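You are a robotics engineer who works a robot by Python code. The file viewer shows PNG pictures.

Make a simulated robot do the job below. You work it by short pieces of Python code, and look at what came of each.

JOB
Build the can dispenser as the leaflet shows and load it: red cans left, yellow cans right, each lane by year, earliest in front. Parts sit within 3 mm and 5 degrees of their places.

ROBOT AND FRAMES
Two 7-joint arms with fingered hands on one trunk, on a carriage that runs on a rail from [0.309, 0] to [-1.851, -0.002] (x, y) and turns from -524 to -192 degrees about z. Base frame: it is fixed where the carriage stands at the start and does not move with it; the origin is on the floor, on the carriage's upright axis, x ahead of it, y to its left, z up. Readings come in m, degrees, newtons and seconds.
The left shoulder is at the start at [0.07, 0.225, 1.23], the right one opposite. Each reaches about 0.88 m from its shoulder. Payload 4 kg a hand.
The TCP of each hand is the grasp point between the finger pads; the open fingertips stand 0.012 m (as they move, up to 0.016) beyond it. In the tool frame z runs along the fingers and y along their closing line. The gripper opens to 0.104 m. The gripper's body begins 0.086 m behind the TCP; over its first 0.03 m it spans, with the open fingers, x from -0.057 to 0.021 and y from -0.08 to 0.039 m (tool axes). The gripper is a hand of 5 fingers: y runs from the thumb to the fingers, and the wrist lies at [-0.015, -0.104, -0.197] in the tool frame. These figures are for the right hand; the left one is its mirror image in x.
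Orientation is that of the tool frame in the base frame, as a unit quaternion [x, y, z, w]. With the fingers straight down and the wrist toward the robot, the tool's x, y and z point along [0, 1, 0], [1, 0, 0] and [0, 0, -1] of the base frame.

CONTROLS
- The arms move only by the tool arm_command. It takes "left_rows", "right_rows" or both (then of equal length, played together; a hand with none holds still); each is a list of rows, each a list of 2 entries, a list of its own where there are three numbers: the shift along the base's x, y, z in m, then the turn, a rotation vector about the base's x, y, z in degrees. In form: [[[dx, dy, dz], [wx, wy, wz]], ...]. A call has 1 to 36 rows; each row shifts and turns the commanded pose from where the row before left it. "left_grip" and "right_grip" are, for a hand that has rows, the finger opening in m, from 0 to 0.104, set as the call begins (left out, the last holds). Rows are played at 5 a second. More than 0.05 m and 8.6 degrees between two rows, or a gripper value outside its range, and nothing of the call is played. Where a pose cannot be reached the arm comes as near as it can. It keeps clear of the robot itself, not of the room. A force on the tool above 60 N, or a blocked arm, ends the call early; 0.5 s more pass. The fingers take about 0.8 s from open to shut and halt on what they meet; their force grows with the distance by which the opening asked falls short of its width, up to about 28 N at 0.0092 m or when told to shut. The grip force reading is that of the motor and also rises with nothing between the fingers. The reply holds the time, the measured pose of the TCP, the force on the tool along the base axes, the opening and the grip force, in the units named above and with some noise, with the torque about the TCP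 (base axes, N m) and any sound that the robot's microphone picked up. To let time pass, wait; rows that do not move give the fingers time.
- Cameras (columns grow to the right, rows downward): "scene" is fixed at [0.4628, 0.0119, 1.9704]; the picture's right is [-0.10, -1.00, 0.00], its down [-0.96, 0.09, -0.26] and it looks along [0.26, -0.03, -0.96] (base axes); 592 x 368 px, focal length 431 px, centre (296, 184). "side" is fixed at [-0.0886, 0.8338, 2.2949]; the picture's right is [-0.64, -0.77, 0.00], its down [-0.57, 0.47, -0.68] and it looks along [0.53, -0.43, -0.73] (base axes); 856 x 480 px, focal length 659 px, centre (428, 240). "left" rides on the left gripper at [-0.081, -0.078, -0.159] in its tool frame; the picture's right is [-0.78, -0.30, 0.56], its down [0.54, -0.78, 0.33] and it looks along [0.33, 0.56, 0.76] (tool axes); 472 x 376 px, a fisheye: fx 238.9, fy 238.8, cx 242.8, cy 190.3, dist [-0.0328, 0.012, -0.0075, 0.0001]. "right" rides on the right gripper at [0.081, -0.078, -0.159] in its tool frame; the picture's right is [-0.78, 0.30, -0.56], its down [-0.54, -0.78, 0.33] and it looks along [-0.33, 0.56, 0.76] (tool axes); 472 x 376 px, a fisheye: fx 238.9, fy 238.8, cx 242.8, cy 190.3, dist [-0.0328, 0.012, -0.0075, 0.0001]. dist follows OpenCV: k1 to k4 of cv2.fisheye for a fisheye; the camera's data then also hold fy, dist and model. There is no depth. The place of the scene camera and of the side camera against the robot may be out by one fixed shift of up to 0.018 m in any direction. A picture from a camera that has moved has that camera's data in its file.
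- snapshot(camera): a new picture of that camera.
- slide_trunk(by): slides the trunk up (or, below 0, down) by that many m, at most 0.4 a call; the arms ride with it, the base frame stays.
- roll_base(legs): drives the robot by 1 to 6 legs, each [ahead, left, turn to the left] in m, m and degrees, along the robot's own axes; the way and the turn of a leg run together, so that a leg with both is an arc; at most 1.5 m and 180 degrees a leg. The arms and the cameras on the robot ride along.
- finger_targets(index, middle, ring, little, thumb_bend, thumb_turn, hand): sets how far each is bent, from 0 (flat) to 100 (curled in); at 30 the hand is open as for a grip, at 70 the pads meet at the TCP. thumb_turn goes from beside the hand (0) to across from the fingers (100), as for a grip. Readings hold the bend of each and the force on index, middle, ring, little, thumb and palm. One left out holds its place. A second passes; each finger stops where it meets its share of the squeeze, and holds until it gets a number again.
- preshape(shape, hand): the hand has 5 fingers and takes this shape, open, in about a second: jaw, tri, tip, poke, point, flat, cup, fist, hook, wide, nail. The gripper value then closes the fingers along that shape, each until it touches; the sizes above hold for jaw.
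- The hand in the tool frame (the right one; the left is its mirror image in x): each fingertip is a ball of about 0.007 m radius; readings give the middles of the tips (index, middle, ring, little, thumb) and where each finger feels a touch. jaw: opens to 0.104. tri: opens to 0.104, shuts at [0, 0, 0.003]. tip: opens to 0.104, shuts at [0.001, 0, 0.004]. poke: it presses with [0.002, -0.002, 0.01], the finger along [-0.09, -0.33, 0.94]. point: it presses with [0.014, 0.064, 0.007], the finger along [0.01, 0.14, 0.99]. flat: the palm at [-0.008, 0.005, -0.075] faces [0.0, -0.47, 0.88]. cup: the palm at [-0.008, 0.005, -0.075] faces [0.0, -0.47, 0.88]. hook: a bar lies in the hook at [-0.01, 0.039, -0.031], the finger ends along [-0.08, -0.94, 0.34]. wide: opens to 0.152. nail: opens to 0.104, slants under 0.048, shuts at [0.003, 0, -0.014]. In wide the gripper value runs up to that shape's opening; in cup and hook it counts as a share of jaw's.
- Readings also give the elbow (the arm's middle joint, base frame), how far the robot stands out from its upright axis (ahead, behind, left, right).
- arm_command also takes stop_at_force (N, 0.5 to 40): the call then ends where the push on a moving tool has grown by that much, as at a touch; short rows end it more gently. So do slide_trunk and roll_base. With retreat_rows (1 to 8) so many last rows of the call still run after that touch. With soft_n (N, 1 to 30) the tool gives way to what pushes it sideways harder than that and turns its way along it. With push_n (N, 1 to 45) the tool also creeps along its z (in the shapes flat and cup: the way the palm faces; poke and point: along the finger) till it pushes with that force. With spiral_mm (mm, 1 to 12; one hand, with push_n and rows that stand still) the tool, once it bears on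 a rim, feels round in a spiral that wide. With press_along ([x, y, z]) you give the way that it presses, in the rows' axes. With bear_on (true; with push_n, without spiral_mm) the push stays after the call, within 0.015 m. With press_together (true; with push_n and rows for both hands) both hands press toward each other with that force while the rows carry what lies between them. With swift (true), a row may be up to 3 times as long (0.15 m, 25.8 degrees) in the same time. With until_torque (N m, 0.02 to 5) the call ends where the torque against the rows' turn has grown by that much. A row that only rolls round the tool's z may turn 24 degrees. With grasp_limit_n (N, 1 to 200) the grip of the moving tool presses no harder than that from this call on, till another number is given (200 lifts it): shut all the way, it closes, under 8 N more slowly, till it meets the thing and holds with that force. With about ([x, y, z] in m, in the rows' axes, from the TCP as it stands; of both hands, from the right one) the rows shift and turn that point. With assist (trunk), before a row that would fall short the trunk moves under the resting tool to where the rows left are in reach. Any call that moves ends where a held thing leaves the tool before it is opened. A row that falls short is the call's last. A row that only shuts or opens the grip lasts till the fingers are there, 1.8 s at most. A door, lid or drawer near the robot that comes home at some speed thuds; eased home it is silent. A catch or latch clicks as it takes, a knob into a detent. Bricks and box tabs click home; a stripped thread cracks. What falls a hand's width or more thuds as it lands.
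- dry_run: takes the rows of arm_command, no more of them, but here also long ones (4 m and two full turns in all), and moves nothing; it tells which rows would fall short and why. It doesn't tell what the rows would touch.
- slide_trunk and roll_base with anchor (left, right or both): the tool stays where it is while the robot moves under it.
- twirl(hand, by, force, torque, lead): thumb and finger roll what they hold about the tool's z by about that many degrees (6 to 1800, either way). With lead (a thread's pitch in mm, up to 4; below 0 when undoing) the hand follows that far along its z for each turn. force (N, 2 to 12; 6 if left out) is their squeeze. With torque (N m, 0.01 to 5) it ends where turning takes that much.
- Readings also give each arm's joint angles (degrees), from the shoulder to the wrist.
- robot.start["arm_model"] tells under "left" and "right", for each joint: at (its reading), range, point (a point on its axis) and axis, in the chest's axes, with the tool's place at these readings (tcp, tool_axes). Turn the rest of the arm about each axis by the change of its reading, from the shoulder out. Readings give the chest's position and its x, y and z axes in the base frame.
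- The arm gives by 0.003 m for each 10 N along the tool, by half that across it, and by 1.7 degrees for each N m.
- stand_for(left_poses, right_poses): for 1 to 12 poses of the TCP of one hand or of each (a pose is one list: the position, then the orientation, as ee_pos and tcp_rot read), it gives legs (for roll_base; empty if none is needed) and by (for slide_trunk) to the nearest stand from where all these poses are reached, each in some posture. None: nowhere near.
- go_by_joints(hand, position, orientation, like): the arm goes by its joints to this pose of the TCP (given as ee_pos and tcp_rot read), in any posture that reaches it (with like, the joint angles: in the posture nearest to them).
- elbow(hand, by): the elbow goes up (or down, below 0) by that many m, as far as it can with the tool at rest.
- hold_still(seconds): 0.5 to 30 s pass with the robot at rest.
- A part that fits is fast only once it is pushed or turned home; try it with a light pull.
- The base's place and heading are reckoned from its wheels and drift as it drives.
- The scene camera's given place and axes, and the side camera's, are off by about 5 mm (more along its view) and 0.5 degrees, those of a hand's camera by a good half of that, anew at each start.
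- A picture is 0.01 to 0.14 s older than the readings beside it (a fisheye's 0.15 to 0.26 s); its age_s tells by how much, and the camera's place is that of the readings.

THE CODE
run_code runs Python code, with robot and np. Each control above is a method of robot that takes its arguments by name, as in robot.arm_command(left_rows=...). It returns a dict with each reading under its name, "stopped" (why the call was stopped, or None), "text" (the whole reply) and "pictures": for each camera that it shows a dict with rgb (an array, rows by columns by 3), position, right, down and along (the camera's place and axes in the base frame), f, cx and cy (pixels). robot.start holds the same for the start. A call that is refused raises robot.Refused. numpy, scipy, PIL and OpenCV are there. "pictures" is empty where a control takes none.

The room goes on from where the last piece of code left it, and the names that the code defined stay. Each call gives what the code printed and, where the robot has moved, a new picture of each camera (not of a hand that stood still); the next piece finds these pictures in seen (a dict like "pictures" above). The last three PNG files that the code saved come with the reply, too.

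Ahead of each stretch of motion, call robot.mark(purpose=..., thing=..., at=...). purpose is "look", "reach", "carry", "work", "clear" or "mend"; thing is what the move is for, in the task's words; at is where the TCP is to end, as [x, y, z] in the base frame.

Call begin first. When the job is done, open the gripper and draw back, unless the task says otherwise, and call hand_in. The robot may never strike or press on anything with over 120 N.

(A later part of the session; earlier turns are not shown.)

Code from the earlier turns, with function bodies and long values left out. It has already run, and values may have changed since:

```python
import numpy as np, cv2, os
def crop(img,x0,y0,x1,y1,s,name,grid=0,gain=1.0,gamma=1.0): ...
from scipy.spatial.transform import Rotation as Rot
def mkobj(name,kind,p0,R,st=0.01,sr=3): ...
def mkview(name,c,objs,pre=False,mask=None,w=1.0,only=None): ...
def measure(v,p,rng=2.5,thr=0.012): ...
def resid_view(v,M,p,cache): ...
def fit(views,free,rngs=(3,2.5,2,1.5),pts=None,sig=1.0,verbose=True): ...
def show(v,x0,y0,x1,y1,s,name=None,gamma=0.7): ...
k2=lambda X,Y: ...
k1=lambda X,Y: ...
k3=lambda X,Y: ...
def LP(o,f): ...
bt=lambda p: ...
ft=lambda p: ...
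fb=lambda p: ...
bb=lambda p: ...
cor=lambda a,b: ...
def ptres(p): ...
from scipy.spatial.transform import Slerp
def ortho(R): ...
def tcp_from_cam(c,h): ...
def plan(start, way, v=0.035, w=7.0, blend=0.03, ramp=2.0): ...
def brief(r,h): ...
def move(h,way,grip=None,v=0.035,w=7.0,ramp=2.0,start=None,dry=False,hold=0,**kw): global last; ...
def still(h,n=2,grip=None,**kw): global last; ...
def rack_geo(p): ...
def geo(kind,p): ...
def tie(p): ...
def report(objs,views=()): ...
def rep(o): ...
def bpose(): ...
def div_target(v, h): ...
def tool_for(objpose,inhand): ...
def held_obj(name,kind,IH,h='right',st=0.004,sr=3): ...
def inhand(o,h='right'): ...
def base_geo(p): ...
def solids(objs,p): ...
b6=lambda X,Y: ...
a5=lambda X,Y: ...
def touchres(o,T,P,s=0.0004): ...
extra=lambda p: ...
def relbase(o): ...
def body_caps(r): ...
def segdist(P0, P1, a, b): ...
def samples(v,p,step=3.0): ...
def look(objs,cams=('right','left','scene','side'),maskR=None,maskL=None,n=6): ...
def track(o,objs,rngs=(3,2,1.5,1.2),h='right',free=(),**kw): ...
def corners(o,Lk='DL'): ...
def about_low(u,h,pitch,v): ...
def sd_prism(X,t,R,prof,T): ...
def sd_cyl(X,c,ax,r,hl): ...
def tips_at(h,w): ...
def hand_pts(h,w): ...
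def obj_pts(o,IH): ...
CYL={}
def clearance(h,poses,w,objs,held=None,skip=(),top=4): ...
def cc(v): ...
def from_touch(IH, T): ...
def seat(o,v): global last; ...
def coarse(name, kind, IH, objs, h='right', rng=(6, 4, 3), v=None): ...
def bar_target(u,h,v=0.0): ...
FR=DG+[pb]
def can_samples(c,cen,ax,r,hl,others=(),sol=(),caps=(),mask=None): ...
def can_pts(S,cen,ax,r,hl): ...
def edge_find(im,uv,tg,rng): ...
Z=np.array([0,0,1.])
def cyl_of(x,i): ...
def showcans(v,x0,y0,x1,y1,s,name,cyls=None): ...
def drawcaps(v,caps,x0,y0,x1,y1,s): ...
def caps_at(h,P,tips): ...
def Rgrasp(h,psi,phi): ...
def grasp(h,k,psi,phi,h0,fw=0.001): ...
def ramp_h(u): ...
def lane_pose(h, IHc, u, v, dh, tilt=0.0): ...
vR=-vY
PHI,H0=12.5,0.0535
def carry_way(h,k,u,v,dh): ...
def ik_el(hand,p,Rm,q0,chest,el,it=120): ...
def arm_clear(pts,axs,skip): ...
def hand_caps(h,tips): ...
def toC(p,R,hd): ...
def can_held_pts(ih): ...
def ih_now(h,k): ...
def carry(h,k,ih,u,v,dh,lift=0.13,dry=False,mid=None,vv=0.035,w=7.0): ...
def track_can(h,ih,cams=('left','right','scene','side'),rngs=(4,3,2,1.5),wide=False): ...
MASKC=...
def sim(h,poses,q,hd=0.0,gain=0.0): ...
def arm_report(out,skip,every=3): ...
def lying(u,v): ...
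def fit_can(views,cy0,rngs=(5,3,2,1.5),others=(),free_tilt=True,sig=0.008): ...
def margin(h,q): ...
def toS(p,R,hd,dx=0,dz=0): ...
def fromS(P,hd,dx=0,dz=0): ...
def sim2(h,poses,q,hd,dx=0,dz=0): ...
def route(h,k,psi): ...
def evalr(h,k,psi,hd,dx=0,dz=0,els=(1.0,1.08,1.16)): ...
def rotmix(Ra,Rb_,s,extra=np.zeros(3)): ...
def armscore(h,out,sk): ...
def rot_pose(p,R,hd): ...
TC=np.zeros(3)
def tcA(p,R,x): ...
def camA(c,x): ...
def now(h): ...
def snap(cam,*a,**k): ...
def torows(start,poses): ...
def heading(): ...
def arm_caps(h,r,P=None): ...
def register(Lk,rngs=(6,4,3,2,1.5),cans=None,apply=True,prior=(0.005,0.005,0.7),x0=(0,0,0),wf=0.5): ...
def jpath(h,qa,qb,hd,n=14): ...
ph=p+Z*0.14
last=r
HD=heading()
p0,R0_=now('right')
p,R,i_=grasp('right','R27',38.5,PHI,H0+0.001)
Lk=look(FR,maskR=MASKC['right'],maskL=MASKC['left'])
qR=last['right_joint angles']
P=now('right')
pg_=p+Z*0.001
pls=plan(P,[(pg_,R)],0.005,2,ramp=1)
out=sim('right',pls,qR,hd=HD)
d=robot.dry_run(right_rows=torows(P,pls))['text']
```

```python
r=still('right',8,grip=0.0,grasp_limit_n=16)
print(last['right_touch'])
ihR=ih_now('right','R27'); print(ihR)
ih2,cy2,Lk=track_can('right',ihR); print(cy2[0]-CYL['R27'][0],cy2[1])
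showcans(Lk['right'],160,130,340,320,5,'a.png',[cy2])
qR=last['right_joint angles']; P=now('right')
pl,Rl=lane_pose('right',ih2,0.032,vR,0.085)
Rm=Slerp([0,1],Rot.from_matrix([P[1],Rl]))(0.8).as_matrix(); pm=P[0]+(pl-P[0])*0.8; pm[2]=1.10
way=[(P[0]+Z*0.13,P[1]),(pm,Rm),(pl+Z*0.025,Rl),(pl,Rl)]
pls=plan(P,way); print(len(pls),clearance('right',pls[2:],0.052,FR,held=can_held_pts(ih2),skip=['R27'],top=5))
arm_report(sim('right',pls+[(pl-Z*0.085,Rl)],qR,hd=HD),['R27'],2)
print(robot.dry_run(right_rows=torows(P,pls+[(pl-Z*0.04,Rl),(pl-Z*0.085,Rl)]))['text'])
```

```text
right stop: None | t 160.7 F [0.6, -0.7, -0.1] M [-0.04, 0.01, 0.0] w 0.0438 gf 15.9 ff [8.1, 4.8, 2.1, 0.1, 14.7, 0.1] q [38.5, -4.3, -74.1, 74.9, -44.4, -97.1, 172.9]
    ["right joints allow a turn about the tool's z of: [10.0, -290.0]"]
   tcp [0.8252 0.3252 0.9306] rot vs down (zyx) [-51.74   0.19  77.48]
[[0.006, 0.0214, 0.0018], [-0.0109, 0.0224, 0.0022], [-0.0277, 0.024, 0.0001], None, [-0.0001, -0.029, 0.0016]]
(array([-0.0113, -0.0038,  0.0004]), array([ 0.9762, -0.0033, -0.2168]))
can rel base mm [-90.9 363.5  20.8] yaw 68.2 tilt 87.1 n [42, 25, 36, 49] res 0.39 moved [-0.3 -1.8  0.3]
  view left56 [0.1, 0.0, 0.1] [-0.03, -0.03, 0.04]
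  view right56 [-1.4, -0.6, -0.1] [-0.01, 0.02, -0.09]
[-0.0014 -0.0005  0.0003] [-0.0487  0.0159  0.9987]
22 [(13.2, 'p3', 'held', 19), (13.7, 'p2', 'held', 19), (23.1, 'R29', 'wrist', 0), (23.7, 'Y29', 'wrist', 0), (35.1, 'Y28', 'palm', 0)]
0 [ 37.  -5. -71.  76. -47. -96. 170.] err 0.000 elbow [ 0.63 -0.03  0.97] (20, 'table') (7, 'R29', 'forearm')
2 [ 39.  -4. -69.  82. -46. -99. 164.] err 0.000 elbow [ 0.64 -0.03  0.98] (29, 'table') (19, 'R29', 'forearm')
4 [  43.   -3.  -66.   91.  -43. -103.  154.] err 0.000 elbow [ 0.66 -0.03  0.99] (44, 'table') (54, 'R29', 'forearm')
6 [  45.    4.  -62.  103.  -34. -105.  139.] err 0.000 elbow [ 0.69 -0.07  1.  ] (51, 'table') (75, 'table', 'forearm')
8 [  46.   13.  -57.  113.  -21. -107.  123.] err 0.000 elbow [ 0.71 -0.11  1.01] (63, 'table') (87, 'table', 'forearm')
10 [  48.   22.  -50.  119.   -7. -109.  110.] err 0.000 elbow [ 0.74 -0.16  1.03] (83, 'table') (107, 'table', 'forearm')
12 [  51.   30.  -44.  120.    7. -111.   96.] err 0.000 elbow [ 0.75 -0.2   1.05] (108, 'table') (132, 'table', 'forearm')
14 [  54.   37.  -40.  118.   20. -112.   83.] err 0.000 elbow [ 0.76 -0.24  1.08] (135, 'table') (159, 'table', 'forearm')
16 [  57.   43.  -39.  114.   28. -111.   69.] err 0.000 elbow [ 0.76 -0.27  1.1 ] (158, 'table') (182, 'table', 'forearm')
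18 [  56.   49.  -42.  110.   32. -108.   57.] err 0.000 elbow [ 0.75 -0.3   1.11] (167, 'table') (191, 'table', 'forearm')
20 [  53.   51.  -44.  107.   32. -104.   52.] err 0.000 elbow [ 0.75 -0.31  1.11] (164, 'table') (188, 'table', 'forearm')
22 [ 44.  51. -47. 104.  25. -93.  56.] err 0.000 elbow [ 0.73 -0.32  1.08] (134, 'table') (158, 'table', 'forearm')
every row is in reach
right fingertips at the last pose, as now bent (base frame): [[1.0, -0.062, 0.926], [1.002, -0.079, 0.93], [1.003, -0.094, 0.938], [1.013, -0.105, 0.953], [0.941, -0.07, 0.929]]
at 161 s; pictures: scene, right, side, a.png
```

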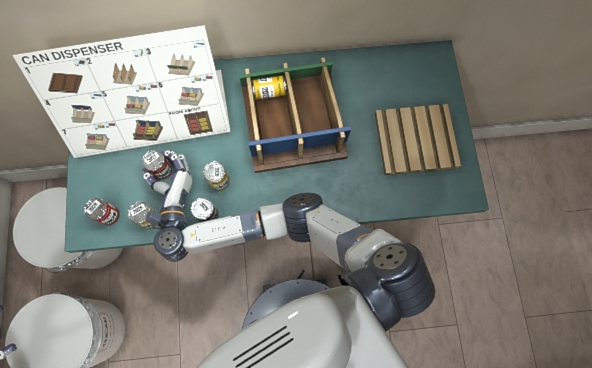

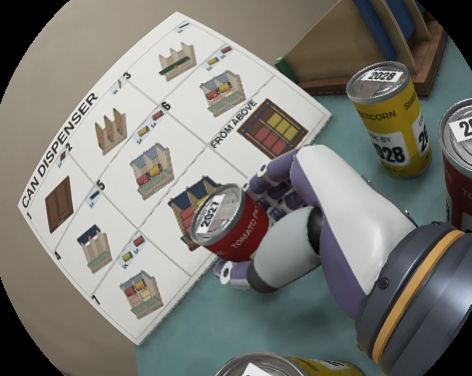

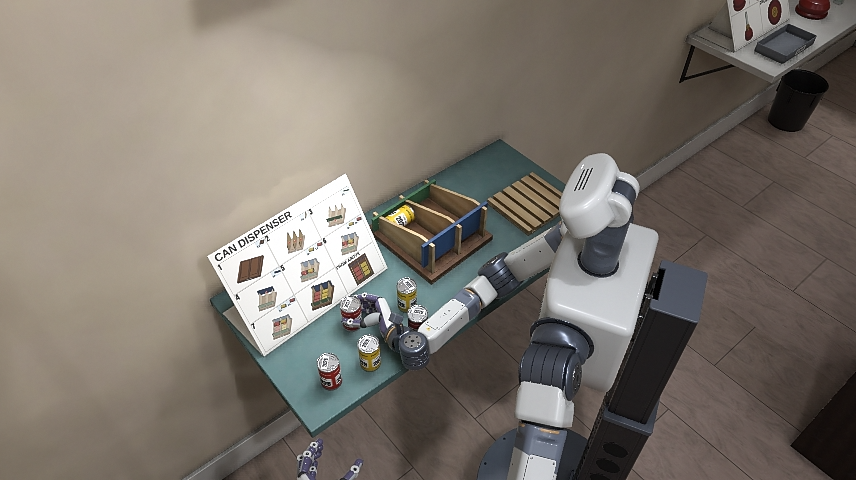

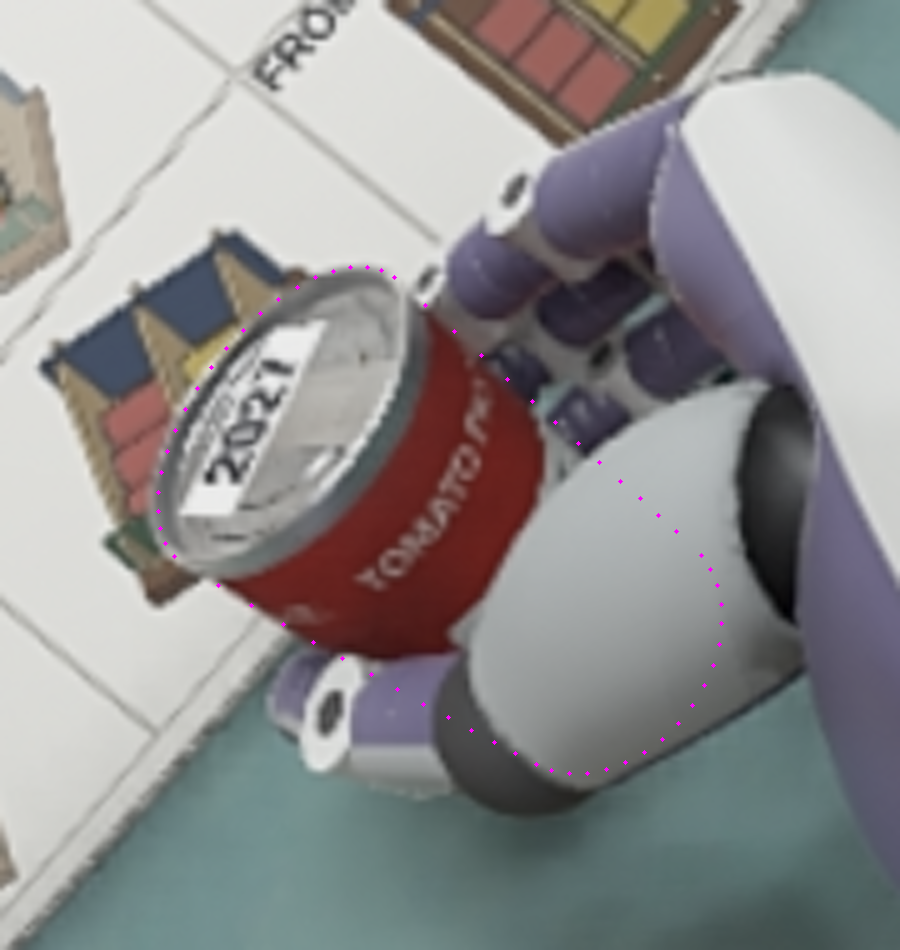

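```python
CYL.pop('R27')
def rep(p): return tcA(p,np.eye(3),-TC)[0].round(4).tolist()
robot.mark(purpose='carry',thing='red 2027 can',at=rep(pl-Z*0.085))
r=move('right',way,v=0.033,w=7,ramp=4,hold=2); print(last['right_touch'],last['right_elbow'])
ih3,cy3,Lk=track_can('right',ih2,wide=True); print(ih3)
showcans(Lk['right'],130,80,380,340,4,'a.png',[cy3]); showcans(Lk['side'],370,150,510,290,7,'b.png',[cy3]); show(Lk['right'],60,20,420,376,3,'c.png')
```

```text
right stop: None | t 166.0 F [0.8, -1.2, -1.6] M [0.0, 0.02, -0.02] w 0.0428 gf 16.2 ff [8.5, 5.0, 1.9, 0.0, 15.7, 0.1] q [63.4, 56.9, -60.0, 107.7, 38.8, -98.1, 59.7]
    ["right joints allow a turn about the tool's z of: [120.0, -210.0]"]
   tcp [ 0.9697 -0.0705  1.0171] rot vs down (zyx) [  1.15  -0.04 -14.25]
[[0.0054, 0.0206, 0.0013], [-0.011, 0.0214, 0.0029], [-0.0277, 0.023, 0.0007], None, [0.0003, -0.0279, 0.0017]] [0.7597, -0.3306, 1.1525]
can rel base mm [ 28.9 -48.7 125.3] yaw 3.5 tilt 4.3 n [45, 22, 19] res 0.33 moved [0.  2.8 3.4]
  view left57 [0.3, 0.4, -0.1] [0.02, 0.01, 0.11]
  view right57 [4.7, 2.6, -0.1] [0.11, 0.05, 0.18]
(array([-0.0094, -0.0025, -0.005 ]), array([ 0.9425, -0.1063, -0.3168]))
at 166 s; pictures: scene, right, side, a.png, b.png, c.png
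```

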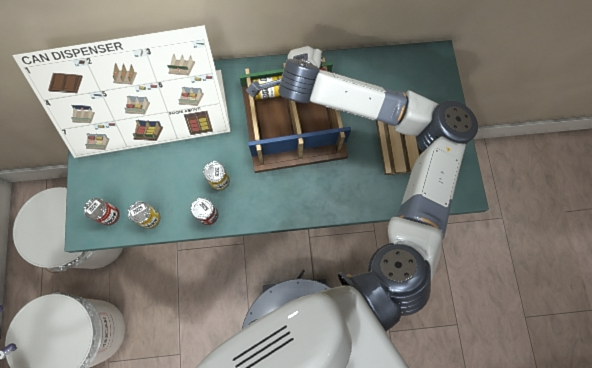

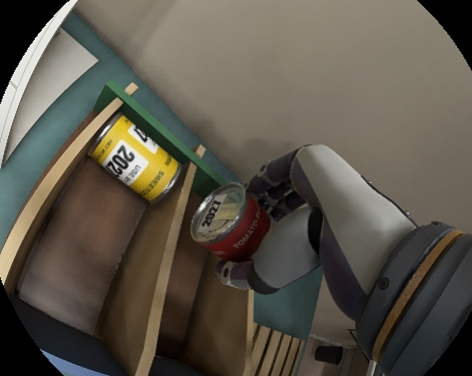

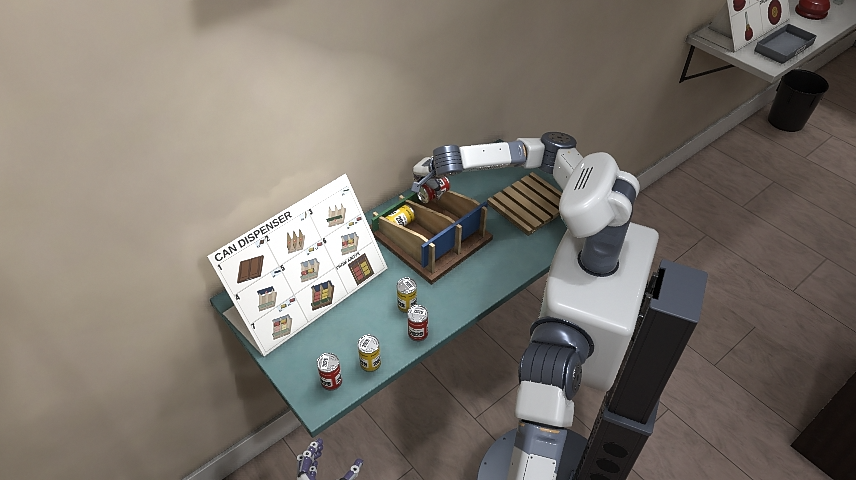

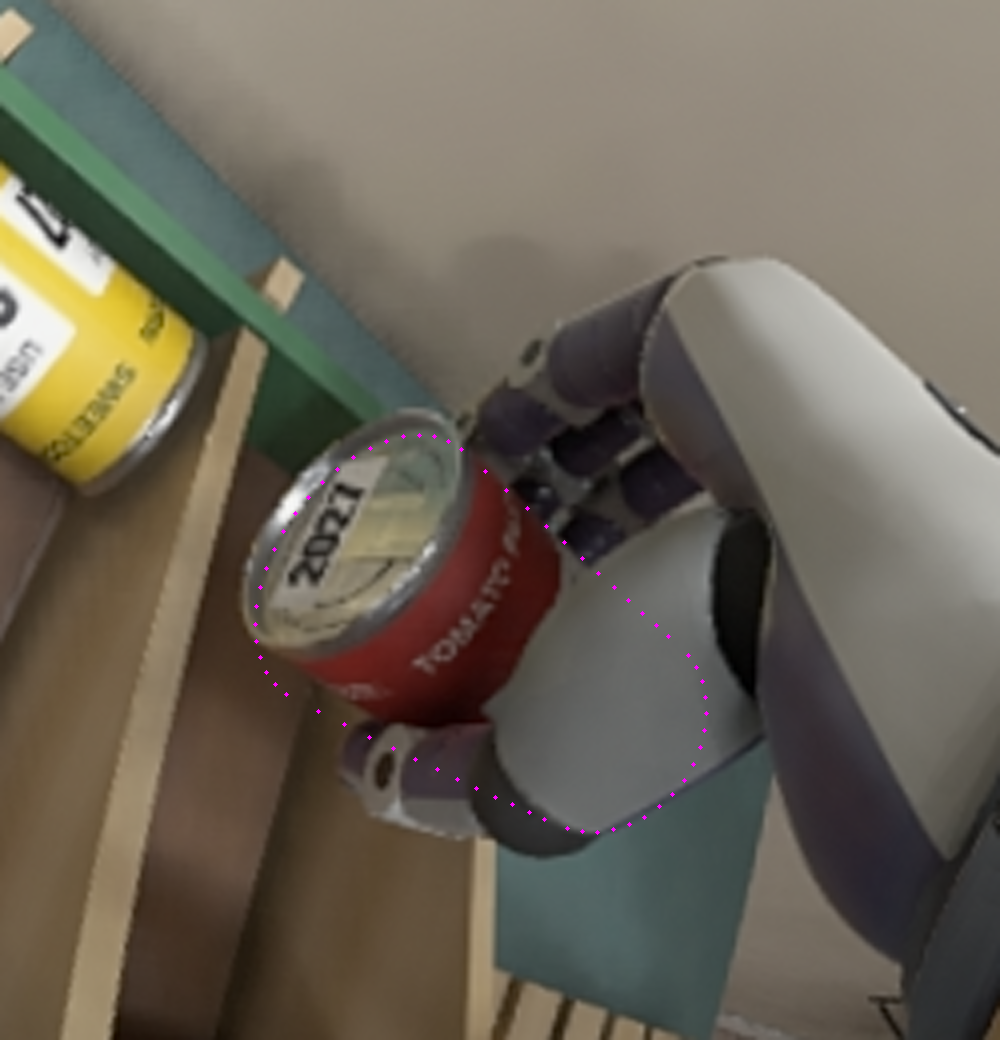

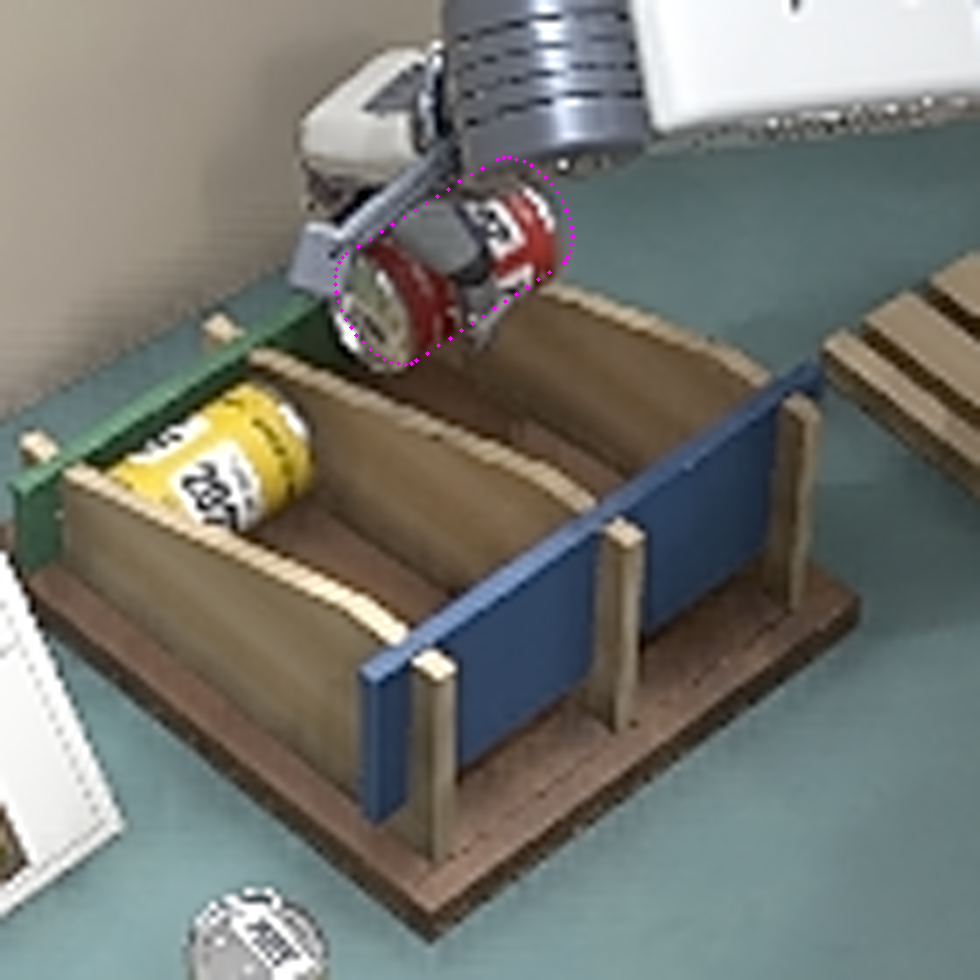

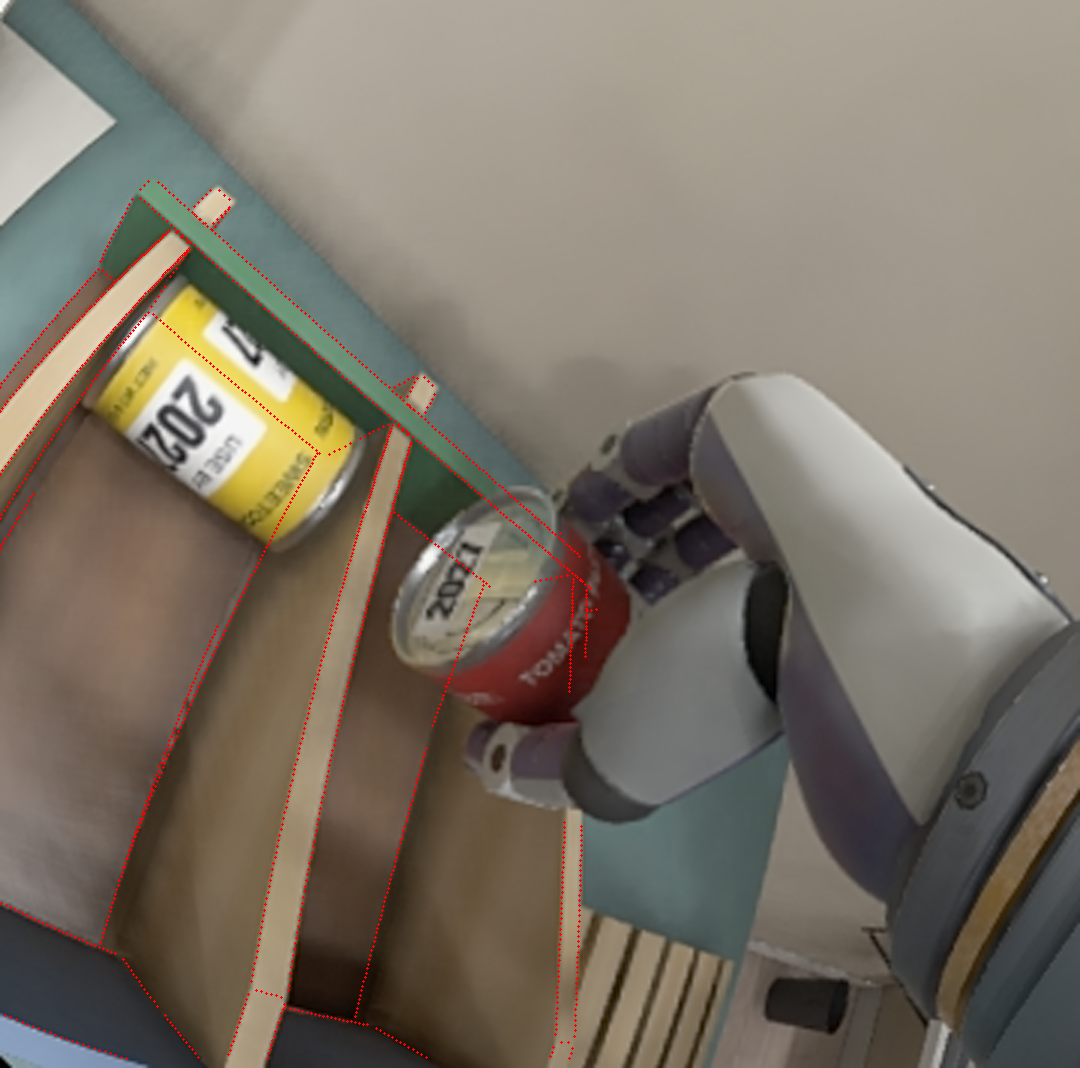

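```python
def rereg(h,x0=(0,0,0),rngs=(4,3,2,1.5),prior=(0.006,0.006,0.4)):
    Lk=look(FR,cams=(h,),maskR=MASKC['right'],maskL=MASKC['left']); x=register(Lk,apply=True,x0=x0,rngs=rngs,prior=prior,wf=1.0); print('TC',TC); return Lk
rereg('right',x0=(0.004,0.002,0))
ih3,cy3,Lk=track_can('right',ih2); print(ih3)
ih4,cy4,Lk=track_can('right',ihR); print(ih4)
showcans(Lk['right'],160,130,340,320,5,'a.png',[cy3]); showcans(Lk['side'],400,160,470,220,12,'b.png',[cy3]); showcans(Lk['right'],160,130,340,320,5,'c.png',[cy4])
```

```text
reg [5.  0.5] 0.21 views [ 0.14  0.01 -0.29  0.07  0.07  0.02] n [878] 0 med 0.23 inl 473
TC [0.0018 0.0007 0.0112]
can rel base mm [ 33.7 -47.2 120.7] yaw -2.1 tilt -2.2 n [51, 25, 24] res 0.37 moved [-0.5  1.8 -1.2]
  view left59 [-0.3, -0.2, -0.1] [0.02, 0.04, -0.11]
  view right59 [0.2, -0.0, -0.2] [0.09, 0.07, 0.01]
(array([-0.0093, -0.003 , -0.0003]), array([ 0.978 , -0.0044, -0.2086]))
can rel base mm [ 33.2 -46.7 121.5] yaw -2.4 tilt -2.1 n [49, 27, 23] res 0.39 moved [0.2 2.5 1. ]
  view left60 [-0.3, -0.1, -0.1] [0.02, 0.05, -0.1]
  view right60 [0.2, -0.0, -0.2] [0.1, 0.07, 0.0]
(array([-0.0091, -0.0036, -0.0012]), array([ 0.9774,  0.    , -0.2112]))
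at 166 s; pictures: a.png, b.png, c.png
```

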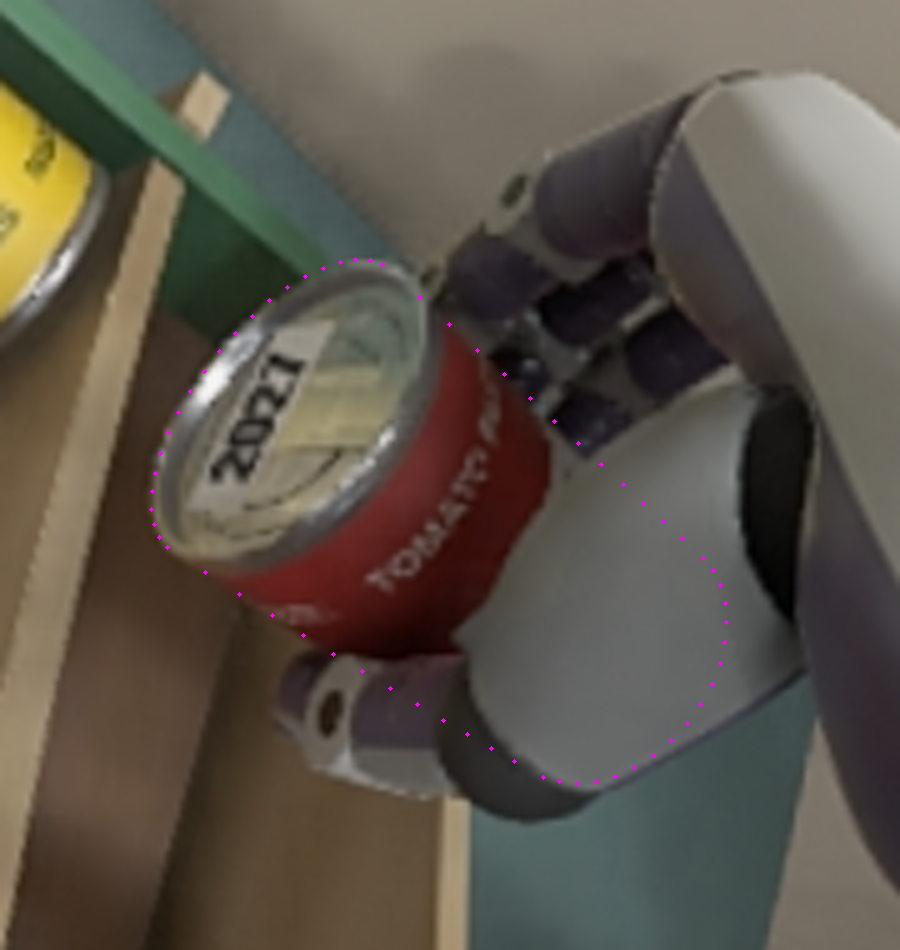

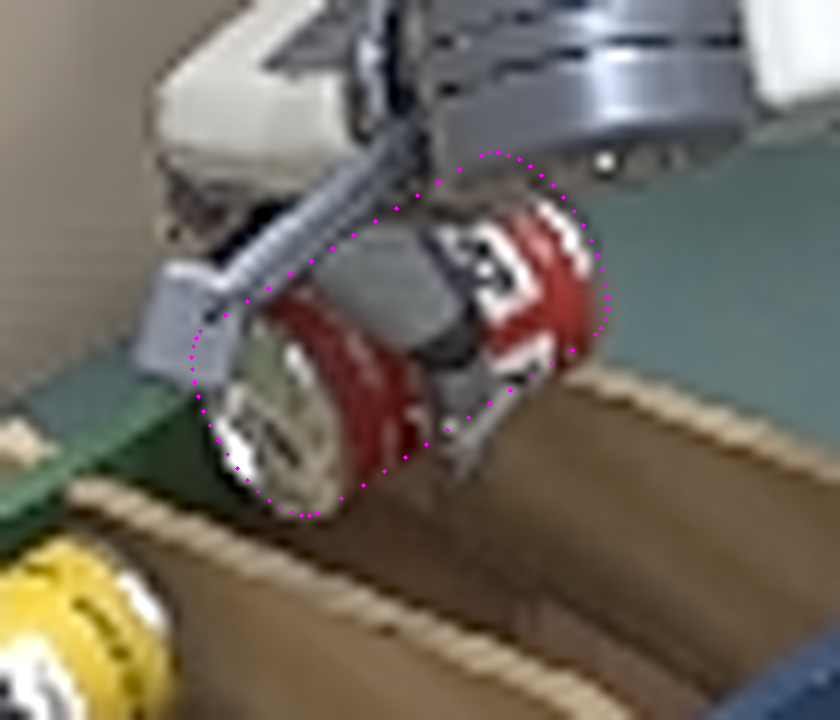

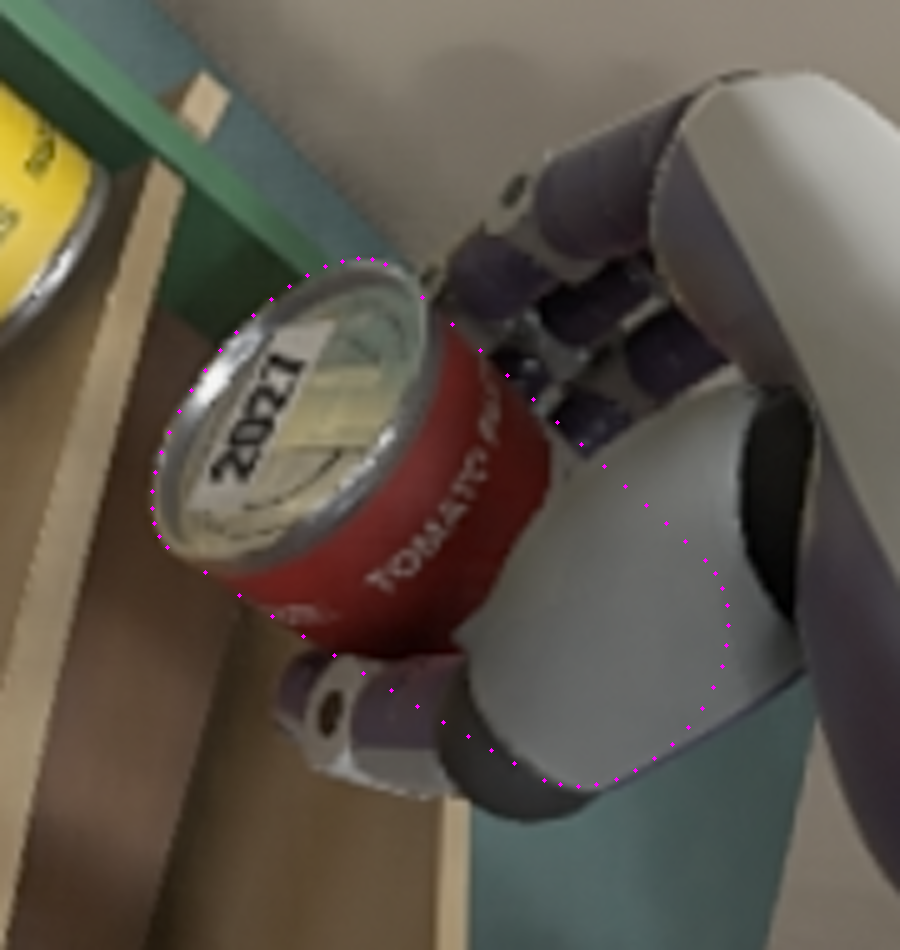

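```python
ihR=ih3; HD=heading(); ch=np.array([0.3034+TC[0],0.0005,1.232])
pl,Rl=lane_pose('right',ihR,0.032,vR-0.0003,0)
pls=plan(now('right'),[(pl+Z*0.078,Rl),(pl,Rl)],0.01,5); print(clearance('right',pls,0.052,FR,top=4)); print(clearance('right',[(pl+Z*z,Rl) for z in np.arange(0,0.1,0.01)],0.063,FR,top=4))
robot.mark(purpose='carry',thing='red 2027 can',at=rep(pl))
r=move('right',[(pl+Z*0.078,Rl),(pl-Z*0.002,Rl)],v=0.006,w=2,ramp=1,stop_at_force=3.0)
print(now('right')[0]-pl)
```

```text
[(8.0, 'p2', 'thumb0', 10), (8.2, 'pg', 'index0', 10), (8.7, 'p3', 'little2', 8), (11.0, 'base', 'thumb2', 10)]
[(5.7, 'pg', 'index0', 0), (7.9, 'p2', 'thumb0', 0), (8.8, 'p3', 'little2', 1), (10.5, 'base', 'thumb2', 0)]
right stop: stopped in row 16 (right hand): the force on the tool changed by as much as was asked; the commanded pose now lies on the row's line, as far along as the tool got | t 170.4 F [1.1, -0.1, -0.8] M [-0.02, 0.01, 0.03] w 0.0424 gf 16.0 ff [8.3, 4.9, 2.7, 0.0, 15.5, 0.1] q [55.0, 58.7, -63.6, 106.3, 33.8, -85.6, 63.7]
    ["right joints allow a turn about the tool's z of: [120.0, -210.0]", "stopped in row 16 (right hand): the force on the tool changed by as much as was asked; the commanded pose now lies on the row's line, as far along as the tool got"]
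   tcp [ 0.9758 -0.0724  0.933 ] rot vs down (zyx) [  3.66   0.07 -12.31]
[ 0.0027 -0.0009  0.002 ]
at 170 s; pictures: scene, right, side
```

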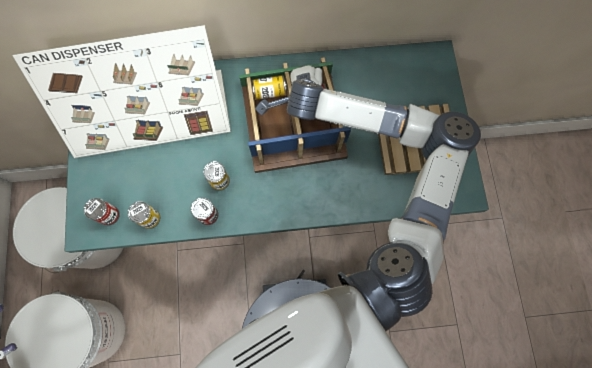

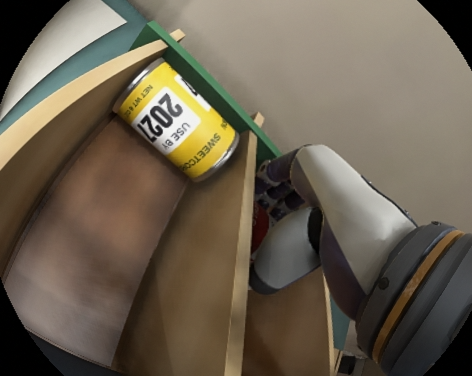

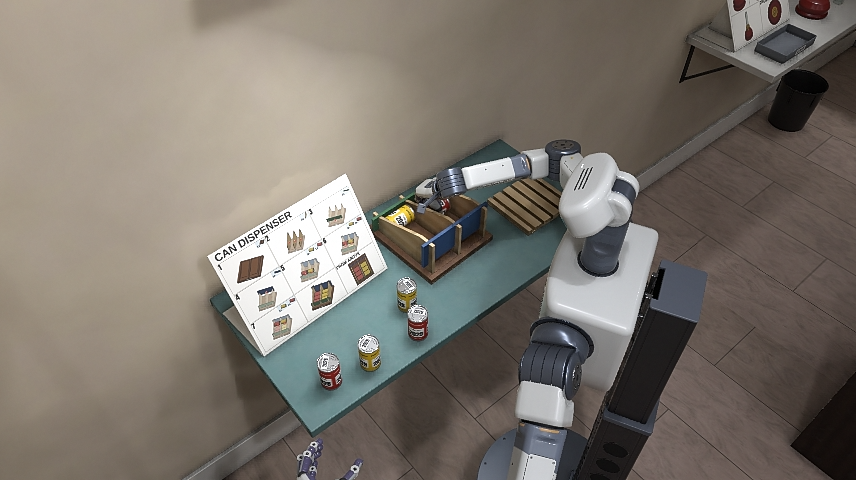

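```python
P=now('right'); qR=last['right_joint angles']
print(clearance('right',[(P[0]+Z*z,P[1]) for z in np.arange(0,0.1,0.01)],0.062,FR,top=4))
CYL['R27L']=lying(0.075,vR); CYL['R27L']=(CYL['R27L'][0]+Z*0.002,)+CYL['R27L'][1:]
for psi in (52,55,58,61,64,68):
    p,R,i_=grasp('right','Y28',psi,PHI,H0+0.0015)
    print(psi,clearance('right',[(p+Z*z,R) for z in (0,0.02,0.04,0.06,0.08,0.1)],0.072,FR,skip=['Y28'],top=4))
p,R,i_=grasp('right','Y28',59,PHI,H0+0.0015)
up=P[0]+[-0.002,0,0.10]; pm=up+(p+Z*0.13-up)*0.3; pm[2]=1.10
way=[(up,P[1]),(pm,rotmix(P[1],R,0.2)),(p+Z*0.13,R)]
pls=plan(P,way+[(p,R)],0.03,7); print(len(pls),clearance('right',pls[4:],0.072,FR,skip=['Y28'],top=5)); arm_report(sim('right',pls,qR,hd=HD),['Y28'],2)
print(robot.dry_run(right_rows=torows(P,pls))['text'])
```

```text
[(4.2, 'pg', 'index0', 0), (7.9, 'p3', 'little2', 0), (9.3, 'p2', 'thumb0', 0), (12.9, 'base', 'thumb2', 0)]
52 [(7.7, 'R29', 'thumb0', 0), (8.0, 'table', 'little2', 0), (16.3, 'base', 'little0', 0), (26.4, 'pb', 'ring0', 4)]
55 [(8.0, 'table', 'little2', 0), (9.9, 'R29', 'thumb0', 0), (15.2, 'base', 'little0', 0), (25.2, 'pb', 'ring0', 4)]
58 [(8.0, 'table', 'little2', 0), (11.0, 'R29', 'thumb1', 0), (13.9, 'base', 'little0', 0), (24.4, 'pb', 'ring0', 4)]
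61 [(8.0, 'table', 'little2', 0), (11.7, 'R29', 'thumb1', 0), (12.3, 'base', 'little0', 0), (24.1, 'pb', 'ring0', 4)]
64 [(8.0, 'table', 'little2', 0), (10.5, 'base', 'little0', 0), (12.7, 'R29', 'thumb1', 0), (24.0, 'pb', 'ring0', 4)]
68 [(7.7, 'base', 'little0', 0), (8.0, 'table', 'little2', 0), (14.5, 'R29', 'thumb1', 0), (22.8, 'pb', 'little0', 5)]
25 [(8.0, 'table', 'little2', 20), (11.2, 'R29', 'thumb1', 18), (13.5, 'base', 'little0', 20), (19.7, 'pb', 'little1', 14), (26.9, 'p1', 'little0', 13)]
0 [ 56.  59. -63. 106.  35. -86.  63.] err 0.000 elbow [ 0.74 -0.35  1.13] (186, 'table') (177, 'Y27L', 'drum')
2 [ 60.  60. -61. 108.  38. -91.  60.] err 0.000 elbow [ 0.75 -0.35  1.15] (201, 'table') (212, 'R27L', 'drum')
4 [ 64.  59. -58. 111.  43. -97.  61.] err 0.000 elbow [ 0.75 -0.34  1.16] (214, 'table') (238, 'table', 'forearm')
6 [  66.   57.  -54.  117.   45. -100.   70.] err 0.000 elbow [ 0.76 -0.33  1.16] (217, 'table') (241, 'table', 'forearm')
8 [  65.   55.  -51.  123.   44. -102.   83.] err 0.000 elbow [ 0.76 -0.32  1.16] (211, 'table') (235, 'table', 'forearm')
10 [ 60.  54. -50. 130.  37. -99.  98.] err 0.000 elbow [ 0.76 -0.32  1.14] (191, 'table') (215, 'table', 'forearm')
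12 [ 53.  51. -51. 136.  25. -97. 113.] err 0.000 elbow [ 0.75 -0.31  1.11] (162, 'table') (186, 'table', 'forearm')
14 [ 47.  46. -55. 140.   8. -96. 126.] err 0.000 elbow [ 0.74 -0.29  1.07] (125, 'table') (149, 'table', 'forearm')
16 [ 41.  39. -62. 140. -12. -97. 138.] err 0.000 elbow [ 0.73 -0.26  1.03] (82, 'table') (106, 'table', 'forearm')
18 [ 35.  31. -68. 135. -31. -95. 148.] err 0.000 elbow [ 0.7  -0.23  0.99] (44, 'table') (68, 'table', 'forearm')
20 [ 30.  30. -72. 128. -41. -91. 157.] err 0.000 elbow [ 0.68 -0.24  0.97] (27, 'table') (51, 'table', 'forearm')
22 [ 27.  31. -75. 121. -46. -86. 165.] err 0.000 elbow [ 0.67 -0.25  0.96] (19, 'table') (43, 'table', 'forearm')
24 [ 25.  31. -77. 117. -48. -84. 169.] err 0.000 elbow [ 0.66 -0.25  0.96] (15, 'table') (34, 'table', 'drum')
every row is in reach
right fingertips at the last pose, as now bent (base frame): [[0.799, 0.171, 0.936], [0.798, 0.166, 0.919], [0.796, 0.16, 0.904], [0.787, 0.147, 0.892], [0.747, 0.199, 0.93]]
at 170 s; pictures: scene, side
```

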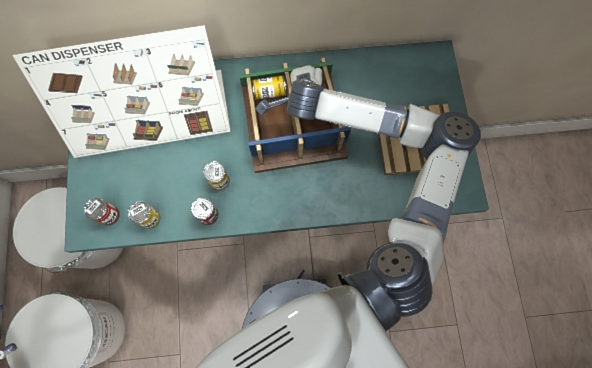

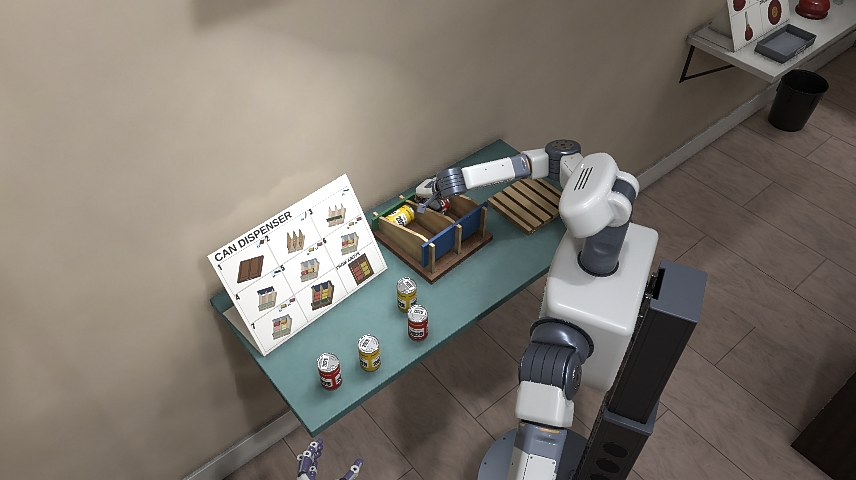

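```python
robot.mark(purpose='clear',thing='red 2027 can',at=rep(up))
r=still('right',4,grip=0.062)
r=move('right',[(up,P[1])],v=0.022,w=3,ramp=3)
crop(r['pictures']['right'],60,20,420,376,3,'a.png',gamma=0.8) if r.get('pictures') else None
robot.mark(purpose='reach',thing='yellow 2028 can',at=rep(p))
pm[2]=1.11
r=move('right',[(pm,rotmix(P[1],R,0.2)),(p+Z*0.14,R)],grip=0.072,v=0.035,w=7,hold=2); print(last['right_elbow'])
Lk=look(FR,maskR=MASKC['right'],maskL=MASKC['left'])
x=register({'right':Lk['right']},apply=False,rngs=(4,3,2,1.5),prior=(0.006,0.006,0.4),x0=(-0.002,0,0))
showcans(Lk['right'],172,20,472,376,3,'b.png'); showcans(Lk['scene'],170,50,370,240,5,'c.png')
```

```text
right stop: None | t 172.0 F [-0.5, -0.5, 0.2] M [-0.01, -0.01, -0.03] w 0.0622 gf 0.0 ff [0.1, 0.1, 0.1, 0.0, 0.0, 0.0] q [55.0, 58.7, -63.5, 106.3, 33.8, -85.6, 63.7]
    ["right joints allow a turn about the tool's z of: [120.0, -210.0]"]
   tcp [ 0.9757 -0.0724  0.9331] rot vs down (zyx) [  3.65   0.03 -12.25]
right stop: None | t 174.1 F [0.3, 0.7, 1.0] M [-0.05, -0.01, 0.02] w 0.0622 gf 0.0 ff [0.0, 0.0, 0.1, 0.1, 0.0, 0.1] q [63.5, 59.4, -57.4, 109.8, 41.8, -96.6, 57.7]
    ["right joints allow a turn about the tool's z of: [130.0, -210.0]"]
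   tcp [ 0.9729 -0.0722  1.0331] rot vs down (zyx) [  3.75  -0.05 -12.12]
right stop: None | t 178.1 F [-0.7, -0.2, -0.7] M [-0.03, 0.0, -0.03] w 0.0708 gf 0.1 ff [0.0, 0.0, 0.1, 0.1, 0.0, 0.1] q [32.8, 27.2, -66.9, 134.5, -35.8, -95.7, 147.8]
    ["right joints allow a turn about the tool's z of: [80.0, -360.0]"]
   tcp [0.7759 0.1788 1.0696] rot vs down (zyx) [-30.86   0.06  77.3 ]
[0.6856, -0.2157, 0.9779]
reg [-2.  -1.9] -0.3 views [-0.06 -0.05 -1.34  0.1   0.09 -0.02] n [496] 104 med 0.1 inl 497
at 178 s; pictures: scene, right, side, b.png, c.png
```

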